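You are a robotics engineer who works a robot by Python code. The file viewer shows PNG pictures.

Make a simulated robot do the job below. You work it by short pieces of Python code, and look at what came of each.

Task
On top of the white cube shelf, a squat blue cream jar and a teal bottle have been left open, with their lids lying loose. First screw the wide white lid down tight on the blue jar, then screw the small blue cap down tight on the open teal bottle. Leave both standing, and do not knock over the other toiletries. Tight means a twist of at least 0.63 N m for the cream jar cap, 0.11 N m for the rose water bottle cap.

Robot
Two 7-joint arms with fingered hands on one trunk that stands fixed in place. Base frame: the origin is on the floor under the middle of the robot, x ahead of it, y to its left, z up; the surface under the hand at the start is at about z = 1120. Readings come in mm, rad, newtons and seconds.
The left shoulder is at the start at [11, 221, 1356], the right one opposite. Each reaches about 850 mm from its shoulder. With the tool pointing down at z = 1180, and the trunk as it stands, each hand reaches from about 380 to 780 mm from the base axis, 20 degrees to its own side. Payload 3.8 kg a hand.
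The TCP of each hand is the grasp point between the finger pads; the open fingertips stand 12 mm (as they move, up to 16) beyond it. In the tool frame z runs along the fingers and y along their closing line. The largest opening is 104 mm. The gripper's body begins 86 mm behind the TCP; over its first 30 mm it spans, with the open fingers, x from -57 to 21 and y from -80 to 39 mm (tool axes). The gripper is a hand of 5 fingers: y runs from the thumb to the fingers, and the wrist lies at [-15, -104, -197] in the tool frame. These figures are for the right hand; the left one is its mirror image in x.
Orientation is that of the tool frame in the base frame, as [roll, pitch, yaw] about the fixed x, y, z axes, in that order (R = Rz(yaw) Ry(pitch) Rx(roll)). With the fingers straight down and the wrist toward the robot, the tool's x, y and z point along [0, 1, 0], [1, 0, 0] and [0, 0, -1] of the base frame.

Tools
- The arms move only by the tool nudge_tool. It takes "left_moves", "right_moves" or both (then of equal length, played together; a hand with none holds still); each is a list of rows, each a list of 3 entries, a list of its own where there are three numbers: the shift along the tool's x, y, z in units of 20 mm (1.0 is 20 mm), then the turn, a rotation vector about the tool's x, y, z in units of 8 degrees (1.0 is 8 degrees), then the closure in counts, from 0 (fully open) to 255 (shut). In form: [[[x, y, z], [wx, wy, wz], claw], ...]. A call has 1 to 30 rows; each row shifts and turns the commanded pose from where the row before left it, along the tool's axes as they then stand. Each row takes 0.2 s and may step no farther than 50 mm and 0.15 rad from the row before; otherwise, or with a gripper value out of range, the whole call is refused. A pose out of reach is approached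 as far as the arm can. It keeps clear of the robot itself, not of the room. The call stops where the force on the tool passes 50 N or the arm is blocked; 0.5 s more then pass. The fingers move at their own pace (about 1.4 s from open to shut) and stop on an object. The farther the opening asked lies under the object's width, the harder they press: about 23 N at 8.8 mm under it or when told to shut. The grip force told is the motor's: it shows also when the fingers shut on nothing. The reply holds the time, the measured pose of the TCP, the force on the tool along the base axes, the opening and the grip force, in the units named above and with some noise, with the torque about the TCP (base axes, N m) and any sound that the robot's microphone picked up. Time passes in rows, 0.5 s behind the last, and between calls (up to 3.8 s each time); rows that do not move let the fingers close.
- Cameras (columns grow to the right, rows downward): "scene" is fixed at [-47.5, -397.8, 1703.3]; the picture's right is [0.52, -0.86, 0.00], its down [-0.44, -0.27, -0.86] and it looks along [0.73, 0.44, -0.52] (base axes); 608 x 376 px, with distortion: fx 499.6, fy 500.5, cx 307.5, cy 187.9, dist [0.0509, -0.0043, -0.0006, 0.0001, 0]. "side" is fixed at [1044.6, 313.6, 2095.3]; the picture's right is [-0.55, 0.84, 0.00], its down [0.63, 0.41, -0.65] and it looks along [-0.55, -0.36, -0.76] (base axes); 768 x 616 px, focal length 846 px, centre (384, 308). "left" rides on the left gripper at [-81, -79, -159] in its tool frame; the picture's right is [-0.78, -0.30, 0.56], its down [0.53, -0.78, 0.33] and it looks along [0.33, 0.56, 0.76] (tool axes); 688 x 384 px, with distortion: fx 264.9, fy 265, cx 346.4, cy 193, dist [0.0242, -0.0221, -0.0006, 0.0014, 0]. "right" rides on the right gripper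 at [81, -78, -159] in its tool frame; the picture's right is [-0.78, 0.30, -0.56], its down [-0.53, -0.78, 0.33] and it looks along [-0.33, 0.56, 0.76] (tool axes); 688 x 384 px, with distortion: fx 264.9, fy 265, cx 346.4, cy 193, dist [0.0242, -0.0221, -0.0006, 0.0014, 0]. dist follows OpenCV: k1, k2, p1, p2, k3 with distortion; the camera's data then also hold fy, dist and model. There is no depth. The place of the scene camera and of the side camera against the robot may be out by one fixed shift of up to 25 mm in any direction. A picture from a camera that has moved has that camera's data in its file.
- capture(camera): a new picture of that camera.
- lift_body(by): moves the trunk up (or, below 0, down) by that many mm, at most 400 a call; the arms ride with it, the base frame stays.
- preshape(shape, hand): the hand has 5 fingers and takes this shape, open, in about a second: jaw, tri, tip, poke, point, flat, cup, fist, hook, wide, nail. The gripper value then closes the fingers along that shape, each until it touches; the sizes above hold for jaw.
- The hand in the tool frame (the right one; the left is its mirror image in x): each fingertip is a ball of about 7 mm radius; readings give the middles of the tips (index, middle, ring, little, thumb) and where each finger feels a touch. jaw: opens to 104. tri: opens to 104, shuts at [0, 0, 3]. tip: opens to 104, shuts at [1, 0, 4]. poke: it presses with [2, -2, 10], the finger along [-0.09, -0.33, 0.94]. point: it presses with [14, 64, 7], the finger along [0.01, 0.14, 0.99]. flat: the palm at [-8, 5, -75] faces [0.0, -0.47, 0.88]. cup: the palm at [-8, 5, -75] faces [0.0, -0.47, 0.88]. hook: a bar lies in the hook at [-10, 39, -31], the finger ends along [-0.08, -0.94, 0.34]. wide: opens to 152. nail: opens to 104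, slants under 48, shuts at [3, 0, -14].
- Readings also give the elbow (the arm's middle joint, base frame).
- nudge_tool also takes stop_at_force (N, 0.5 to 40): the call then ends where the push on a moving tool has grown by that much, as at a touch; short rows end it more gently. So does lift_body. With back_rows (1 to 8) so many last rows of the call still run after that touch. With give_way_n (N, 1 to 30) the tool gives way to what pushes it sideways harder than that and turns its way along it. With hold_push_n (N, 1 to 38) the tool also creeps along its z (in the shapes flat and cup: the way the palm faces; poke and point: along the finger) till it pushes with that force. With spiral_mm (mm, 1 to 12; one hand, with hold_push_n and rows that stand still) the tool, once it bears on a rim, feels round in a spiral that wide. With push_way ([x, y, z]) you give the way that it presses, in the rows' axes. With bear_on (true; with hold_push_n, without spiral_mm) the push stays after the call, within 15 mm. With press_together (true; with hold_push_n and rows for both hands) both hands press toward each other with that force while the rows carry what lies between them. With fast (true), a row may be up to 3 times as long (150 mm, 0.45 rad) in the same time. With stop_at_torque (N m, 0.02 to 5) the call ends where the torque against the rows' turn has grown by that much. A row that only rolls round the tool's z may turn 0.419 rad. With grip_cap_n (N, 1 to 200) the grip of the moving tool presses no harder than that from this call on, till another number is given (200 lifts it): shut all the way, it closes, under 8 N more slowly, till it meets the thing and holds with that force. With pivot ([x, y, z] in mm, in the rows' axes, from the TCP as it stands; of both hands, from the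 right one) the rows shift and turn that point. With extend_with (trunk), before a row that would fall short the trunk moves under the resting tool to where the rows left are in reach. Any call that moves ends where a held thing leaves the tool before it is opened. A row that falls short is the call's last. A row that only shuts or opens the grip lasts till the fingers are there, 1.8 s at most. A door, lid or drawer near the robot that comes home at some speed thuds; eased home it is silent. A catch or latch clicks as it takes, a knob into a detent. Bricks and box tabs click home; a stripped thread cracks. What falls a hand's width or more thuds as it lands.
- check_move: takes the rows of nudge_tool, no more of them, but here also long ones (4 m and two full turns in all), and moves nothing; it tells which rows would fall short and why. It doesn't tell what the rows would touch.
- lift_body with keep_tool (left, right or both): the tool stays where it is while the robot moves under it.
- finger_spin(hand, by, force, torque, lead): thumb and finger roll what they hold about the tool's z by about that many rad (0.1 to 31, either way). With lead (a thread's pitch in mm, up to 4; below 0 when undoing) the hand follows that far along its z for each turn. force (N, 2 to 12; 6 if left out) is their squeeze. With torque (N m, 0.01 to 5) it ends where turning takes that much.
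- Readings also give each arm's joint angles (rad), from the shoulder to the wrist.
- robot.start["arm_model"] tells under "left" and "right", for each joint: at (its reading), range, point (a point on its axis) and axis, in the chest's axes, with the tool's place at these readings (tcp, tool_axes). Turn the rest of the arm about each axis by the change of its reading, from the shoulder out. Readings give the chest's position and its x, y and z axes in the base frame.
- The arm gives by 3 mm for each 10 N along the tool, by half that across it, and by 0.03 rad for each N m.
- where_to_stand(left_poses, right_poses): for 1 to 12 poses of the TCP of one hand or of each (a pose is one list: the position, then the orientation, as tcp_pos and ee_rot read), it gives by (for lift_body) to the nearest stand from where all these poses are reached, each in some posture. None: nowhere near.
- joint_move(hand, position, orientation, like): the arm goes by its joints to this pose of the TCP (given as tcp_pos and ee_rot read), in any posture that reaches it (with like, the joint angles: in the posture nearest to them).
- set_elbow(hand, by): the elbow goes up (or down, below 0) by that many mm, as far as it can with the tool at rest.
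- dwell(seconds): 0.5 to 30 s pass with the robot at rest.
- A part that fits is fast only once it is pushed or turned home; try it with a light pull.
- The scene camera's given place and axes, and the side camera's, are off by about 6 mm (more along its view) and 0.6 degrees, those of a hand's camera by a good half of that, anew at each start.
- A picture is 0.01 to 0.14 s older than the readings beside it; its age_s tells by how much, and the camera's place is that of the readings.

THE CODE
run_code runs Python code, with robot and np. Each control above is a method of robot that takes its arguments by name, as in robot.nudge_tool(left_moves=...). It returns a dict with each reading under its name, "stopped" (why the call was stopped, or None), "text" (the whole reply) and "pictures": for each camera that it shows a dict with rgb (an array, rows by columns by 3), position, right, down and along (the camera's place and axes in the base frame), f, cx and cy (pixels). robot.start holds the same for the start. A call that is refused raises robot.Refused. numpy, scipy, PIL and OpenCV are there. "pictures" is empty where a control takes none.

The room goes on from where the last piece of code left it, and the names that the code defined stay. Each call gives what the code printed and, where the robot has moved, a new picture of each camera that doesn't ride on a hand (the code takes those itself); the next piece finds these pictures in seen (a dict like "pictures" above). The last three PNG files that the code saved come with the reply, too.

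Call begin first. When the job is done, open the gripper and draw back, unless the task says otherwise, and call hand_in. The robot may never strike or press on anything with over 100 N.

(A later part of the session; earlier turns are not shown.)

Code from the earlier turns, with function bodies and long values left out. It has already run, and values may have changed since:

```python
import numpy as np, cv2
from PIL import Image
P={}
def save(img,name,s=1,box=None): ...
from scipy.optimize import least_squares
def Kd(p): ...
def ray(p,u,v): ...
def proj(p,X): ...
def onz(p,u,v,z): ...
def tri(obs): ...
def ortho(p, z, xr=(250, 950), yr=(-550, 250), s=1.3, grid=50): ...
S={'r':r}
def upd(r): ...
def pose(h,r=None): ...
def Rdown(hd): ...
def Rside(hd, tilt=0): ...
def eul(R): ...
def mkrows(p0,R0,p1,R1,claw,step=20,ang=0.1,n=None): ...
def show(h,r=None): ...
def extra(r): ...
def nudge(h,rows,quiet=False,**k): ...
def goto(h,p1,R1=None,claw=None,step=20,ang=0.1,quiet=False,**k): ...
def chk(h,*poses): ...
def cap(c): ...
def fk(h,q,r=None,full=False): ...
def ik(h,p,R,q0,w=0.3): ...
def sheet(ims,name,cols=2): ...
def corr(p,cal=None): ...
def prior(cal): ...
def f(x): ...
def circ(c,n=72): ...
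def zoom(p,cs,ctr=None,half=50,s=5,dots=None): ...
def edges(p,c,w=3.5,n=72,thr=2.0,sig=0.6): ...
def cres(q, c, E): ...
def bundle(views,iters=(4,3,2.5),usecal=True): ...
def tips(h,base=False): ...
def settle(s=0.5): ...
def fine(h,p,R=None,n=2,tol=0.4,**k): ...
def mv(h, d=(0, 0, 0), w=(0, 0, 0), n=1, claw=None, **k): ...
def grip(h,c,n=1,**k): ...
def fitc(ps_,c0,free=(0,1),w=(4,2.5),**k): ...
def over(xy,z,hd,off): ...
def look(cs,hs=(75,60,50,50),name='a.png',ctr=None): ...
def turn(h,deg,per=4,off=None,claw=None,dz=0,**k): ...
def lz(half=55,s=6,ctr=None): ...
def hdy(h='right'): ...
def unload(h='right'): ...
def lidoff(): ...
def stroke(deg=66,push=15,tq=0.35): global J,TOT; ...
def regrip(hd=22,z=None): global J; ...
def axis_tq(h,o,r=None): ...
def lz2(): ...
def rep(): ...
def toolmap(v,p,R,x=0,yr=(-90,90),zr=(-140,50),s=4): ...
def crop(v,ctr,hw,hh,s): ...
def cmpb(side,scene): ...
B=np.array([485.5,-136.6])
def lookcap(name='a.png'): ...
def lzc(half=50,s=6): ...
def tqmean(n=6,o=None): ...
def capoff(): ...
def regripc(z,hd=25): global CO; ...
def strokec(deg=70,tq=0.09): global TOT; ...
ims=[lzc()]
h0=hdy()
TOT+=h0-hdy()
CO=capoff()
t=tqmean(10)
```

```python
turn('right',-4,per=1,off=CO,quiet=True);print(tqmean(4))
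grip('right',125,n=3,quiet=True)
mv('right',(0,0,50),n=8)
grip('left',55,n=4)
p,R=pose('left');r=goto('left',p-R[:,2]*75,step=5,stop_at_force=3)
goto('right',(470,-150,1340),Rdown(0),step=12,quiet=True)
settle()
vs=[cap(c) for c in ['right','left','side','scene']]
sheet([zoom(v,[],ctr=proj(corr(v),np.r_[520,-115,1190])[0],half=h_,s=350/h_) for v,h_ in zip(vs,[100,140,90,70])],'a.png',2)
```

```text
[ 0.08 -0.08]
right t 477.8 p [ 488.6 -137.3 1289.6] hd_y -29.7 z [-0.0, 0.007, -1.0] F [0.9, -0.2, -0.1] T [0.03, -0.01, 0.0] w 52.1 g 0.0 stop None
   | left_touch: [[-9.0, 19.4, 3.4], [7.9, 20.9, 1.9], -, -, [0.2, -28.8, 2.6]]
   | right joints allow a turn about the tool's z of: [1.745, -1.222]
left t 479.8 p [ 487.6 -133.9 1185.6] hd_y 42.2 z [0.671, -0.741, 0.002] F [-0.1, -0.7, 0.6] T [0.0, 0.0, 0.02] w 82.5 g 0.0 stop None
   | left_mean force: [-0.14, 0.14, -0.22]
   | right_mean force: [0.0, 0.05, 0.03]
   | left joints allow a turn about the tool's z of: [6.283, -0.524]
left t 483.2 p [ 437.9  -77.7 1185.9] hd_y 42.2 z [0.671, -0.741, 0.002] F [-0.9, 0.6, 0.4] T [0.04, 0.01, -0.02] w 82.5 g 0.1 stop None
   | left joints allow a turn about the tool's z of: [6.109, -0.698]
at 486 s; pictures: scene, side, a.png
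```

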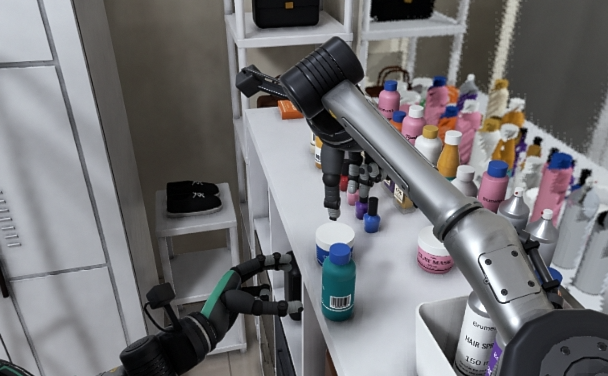

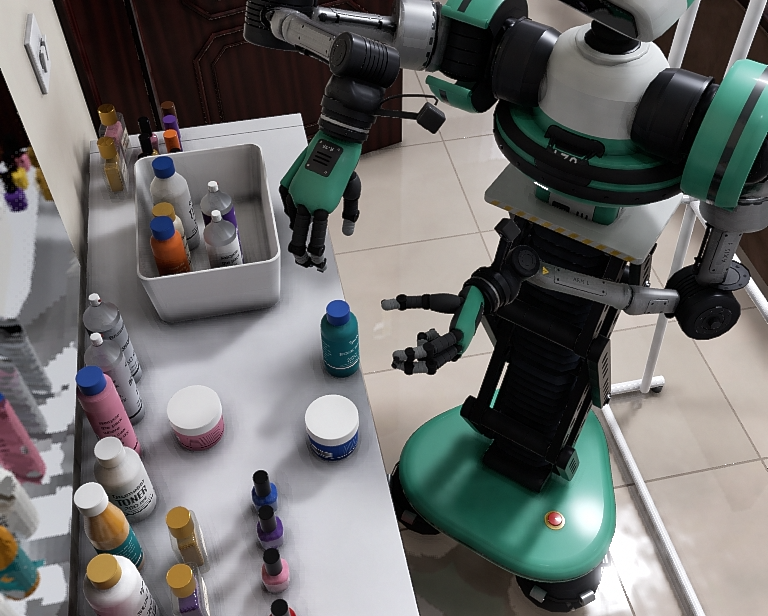

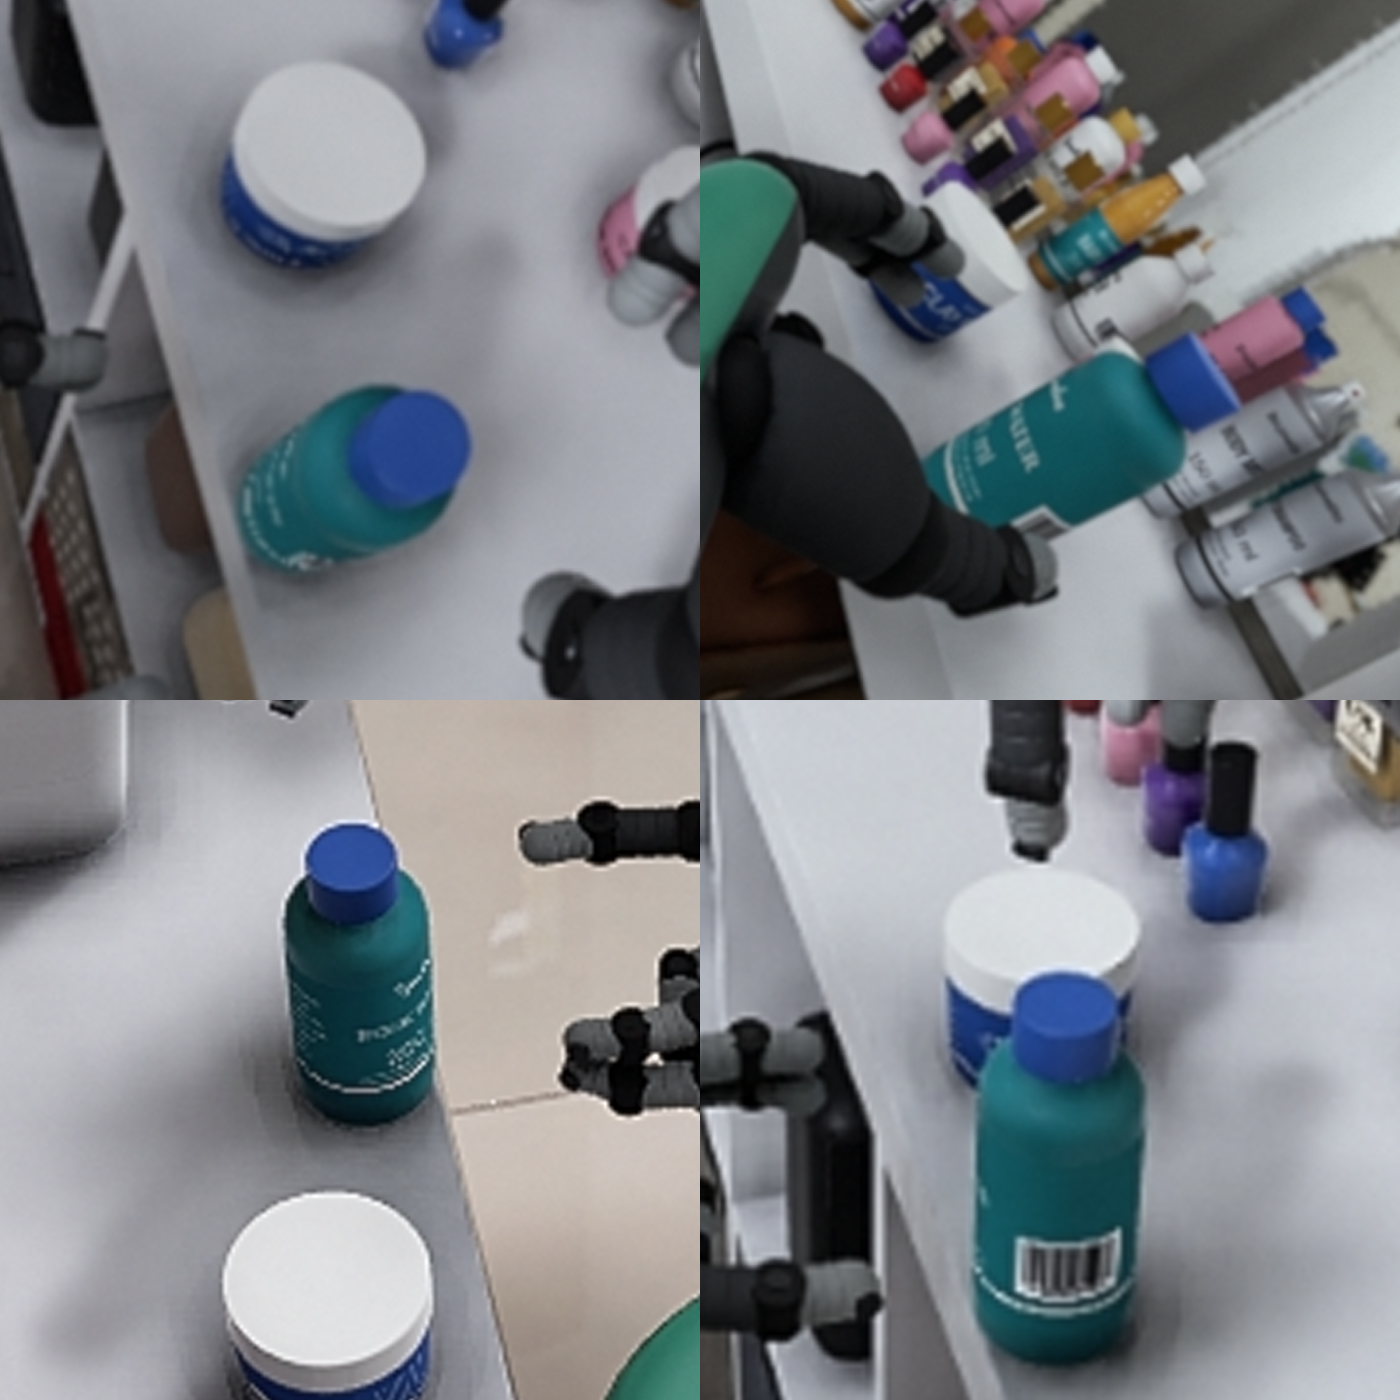

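```python
goto('right',(440,-258,1390),Rdown(0),claw=0,step=15)
goto('left',(440,90,1240),Rside(-50),claw=0,step=15)
settle(2)
s1,s2=cap('side'),cap('scene')
sheet([Image.fromarray(v['rgb']).crop((60,80,420,616)).resize((720,1072),Image.LANCZOS) for v in (P['side'],s1)],'a.png',2)
sheet([Image.fromarray(v['rgb']).crop((240,60,608,376)).resize((920,790),Image.LANCZOS) for v in (P['scene'],s2)],'b.png',2)
```

```text
right t 488.0 p [ 440.3 -259.2 1388.1] hd_y 0.3 z [-0.003, -0.0, -1.0] F [0.2, -0.2, -0.3] T [0.0, 0.01, -0.01] w 98.5 g 0.0 stop None
   | right joints allow a turn about the tool's z of: [2.094, -0.524]
left t 490.9 p [ 439.8   89.9 1240. ] hd_y 40.0 z [0.643, -0.766, -0.0] F [-0.7, 0.6, 0.1] T [-0.02, 0.01, 0.0] w 98.1 g 0.0 stop None
   | left joints allow a turn about the tool's z of: [0.698, -0.175]
at 493 s; pictures: scene, side, a.png, b.png
```

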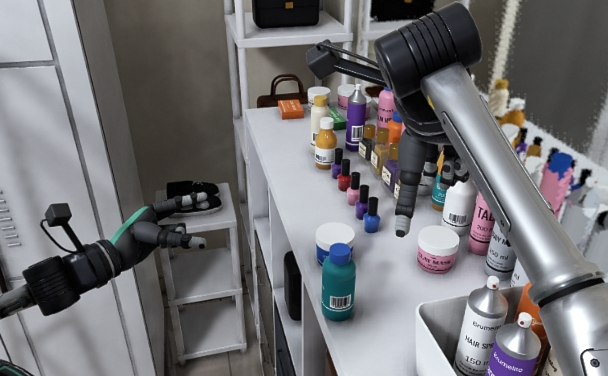

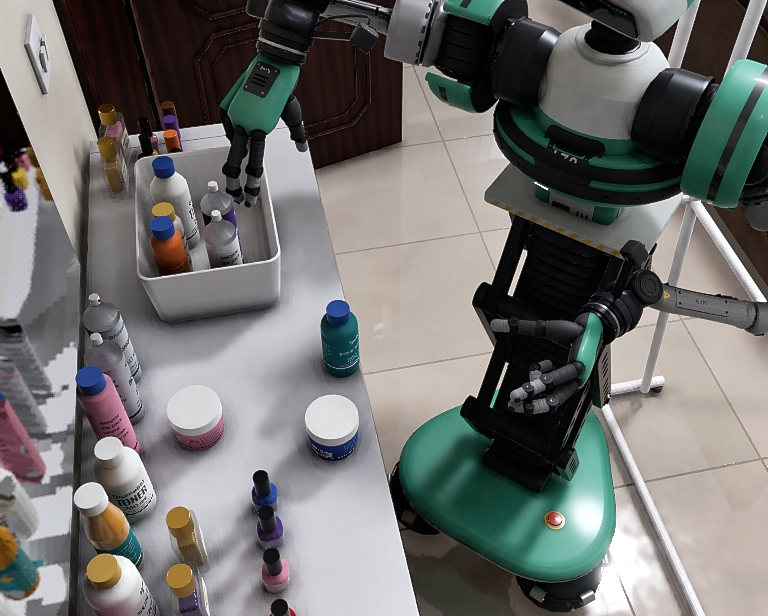

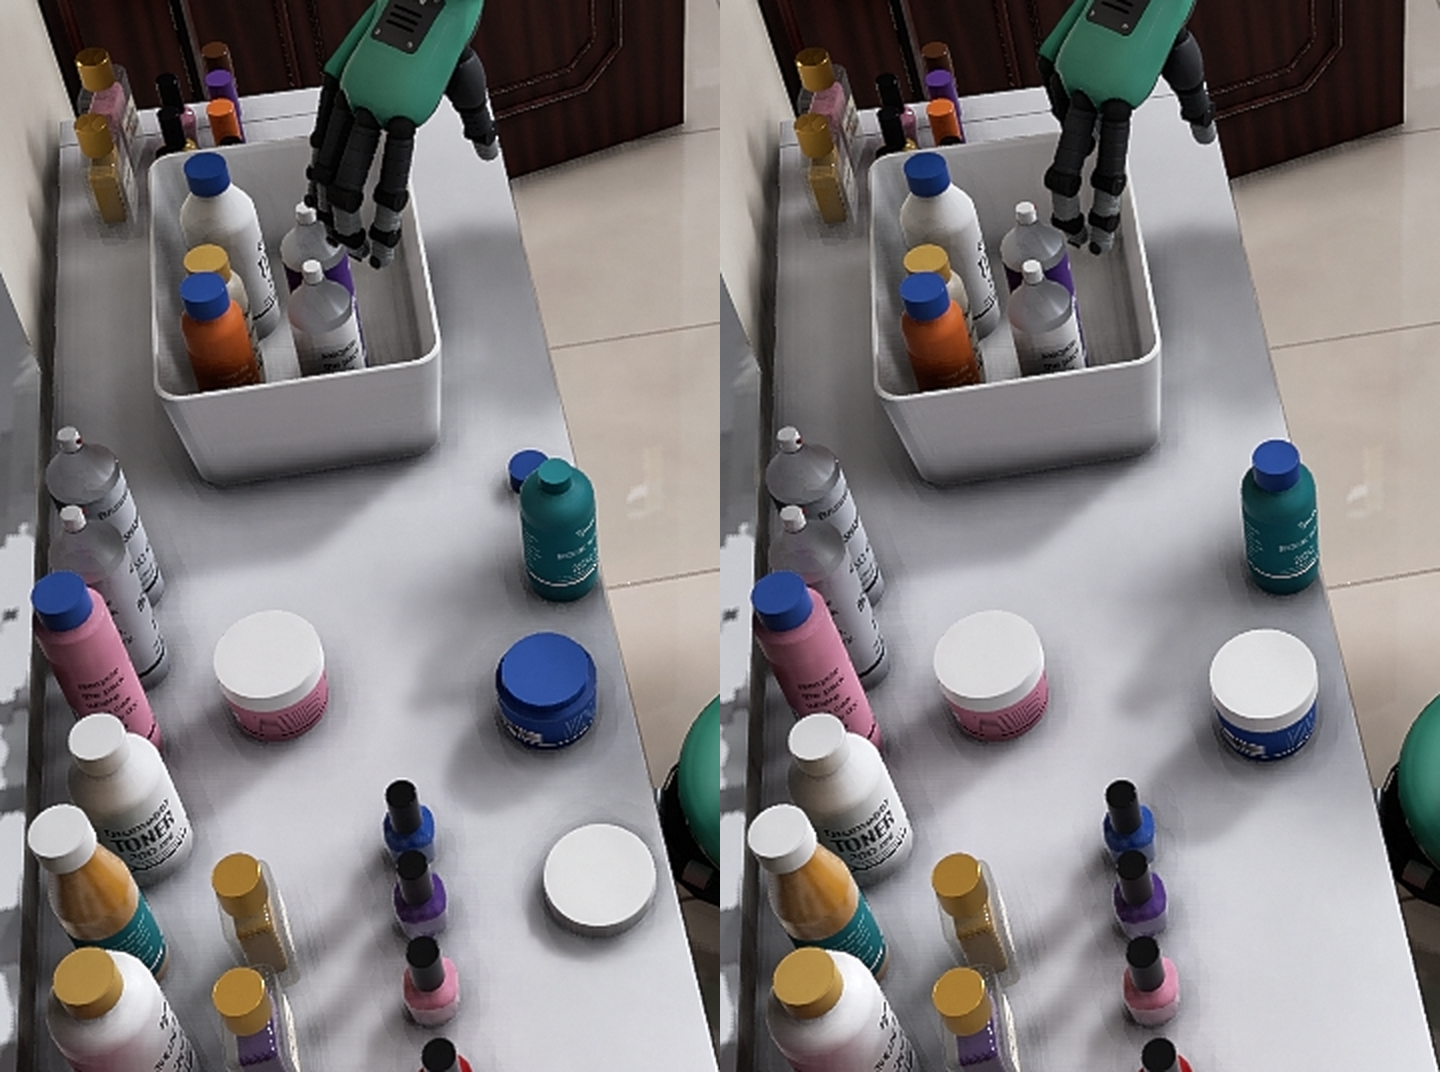

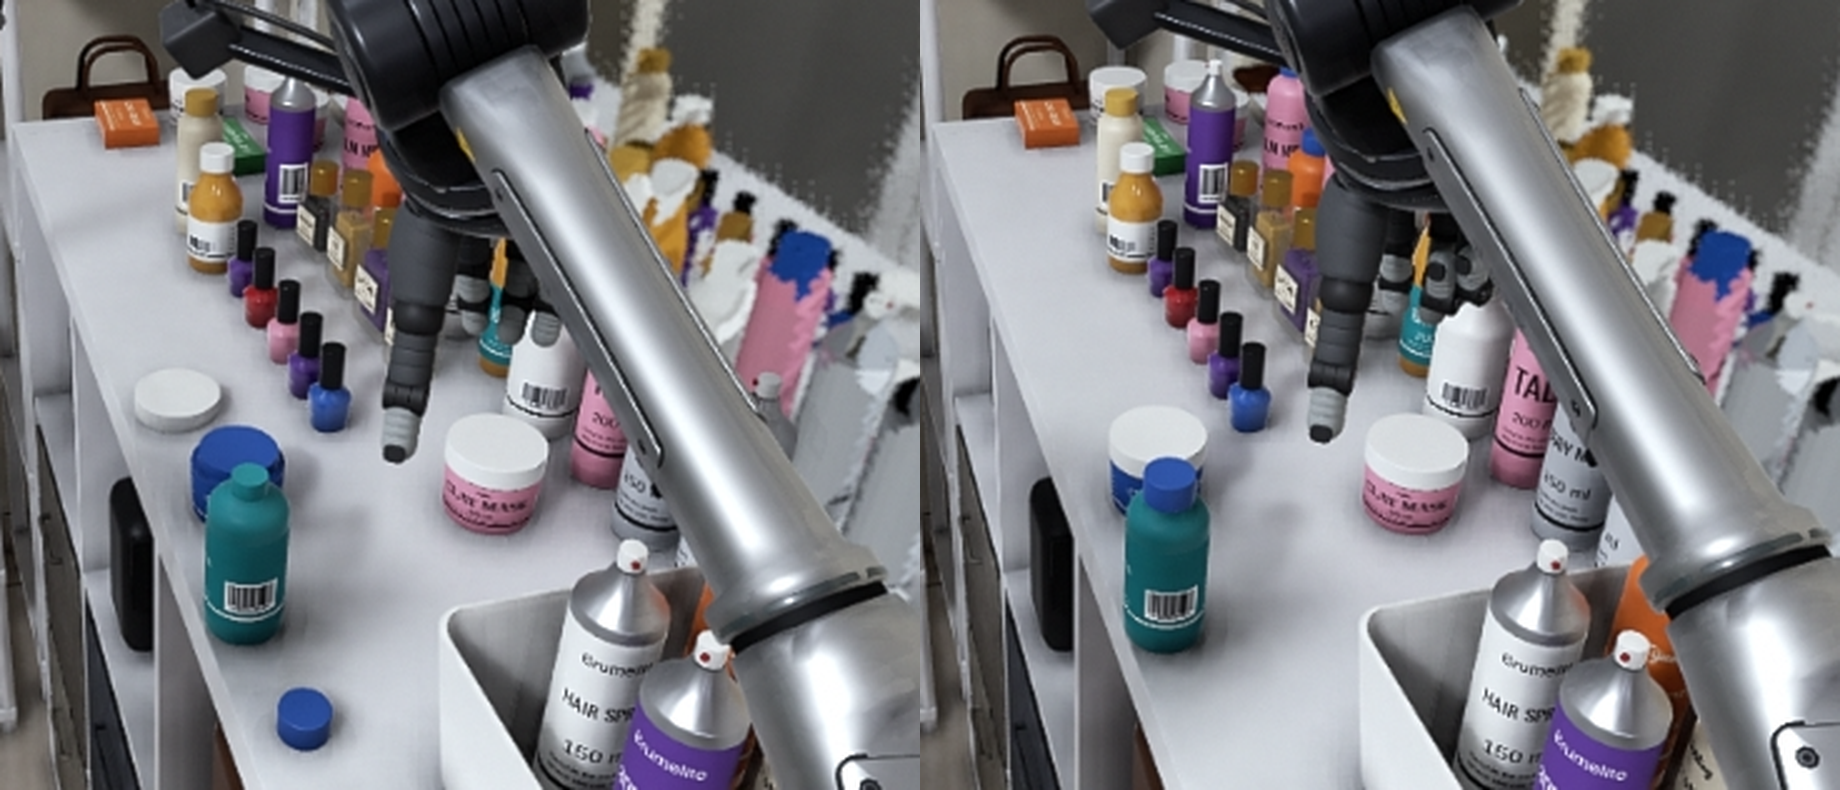

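Request:
hand_in()

```text
Handed in.
```

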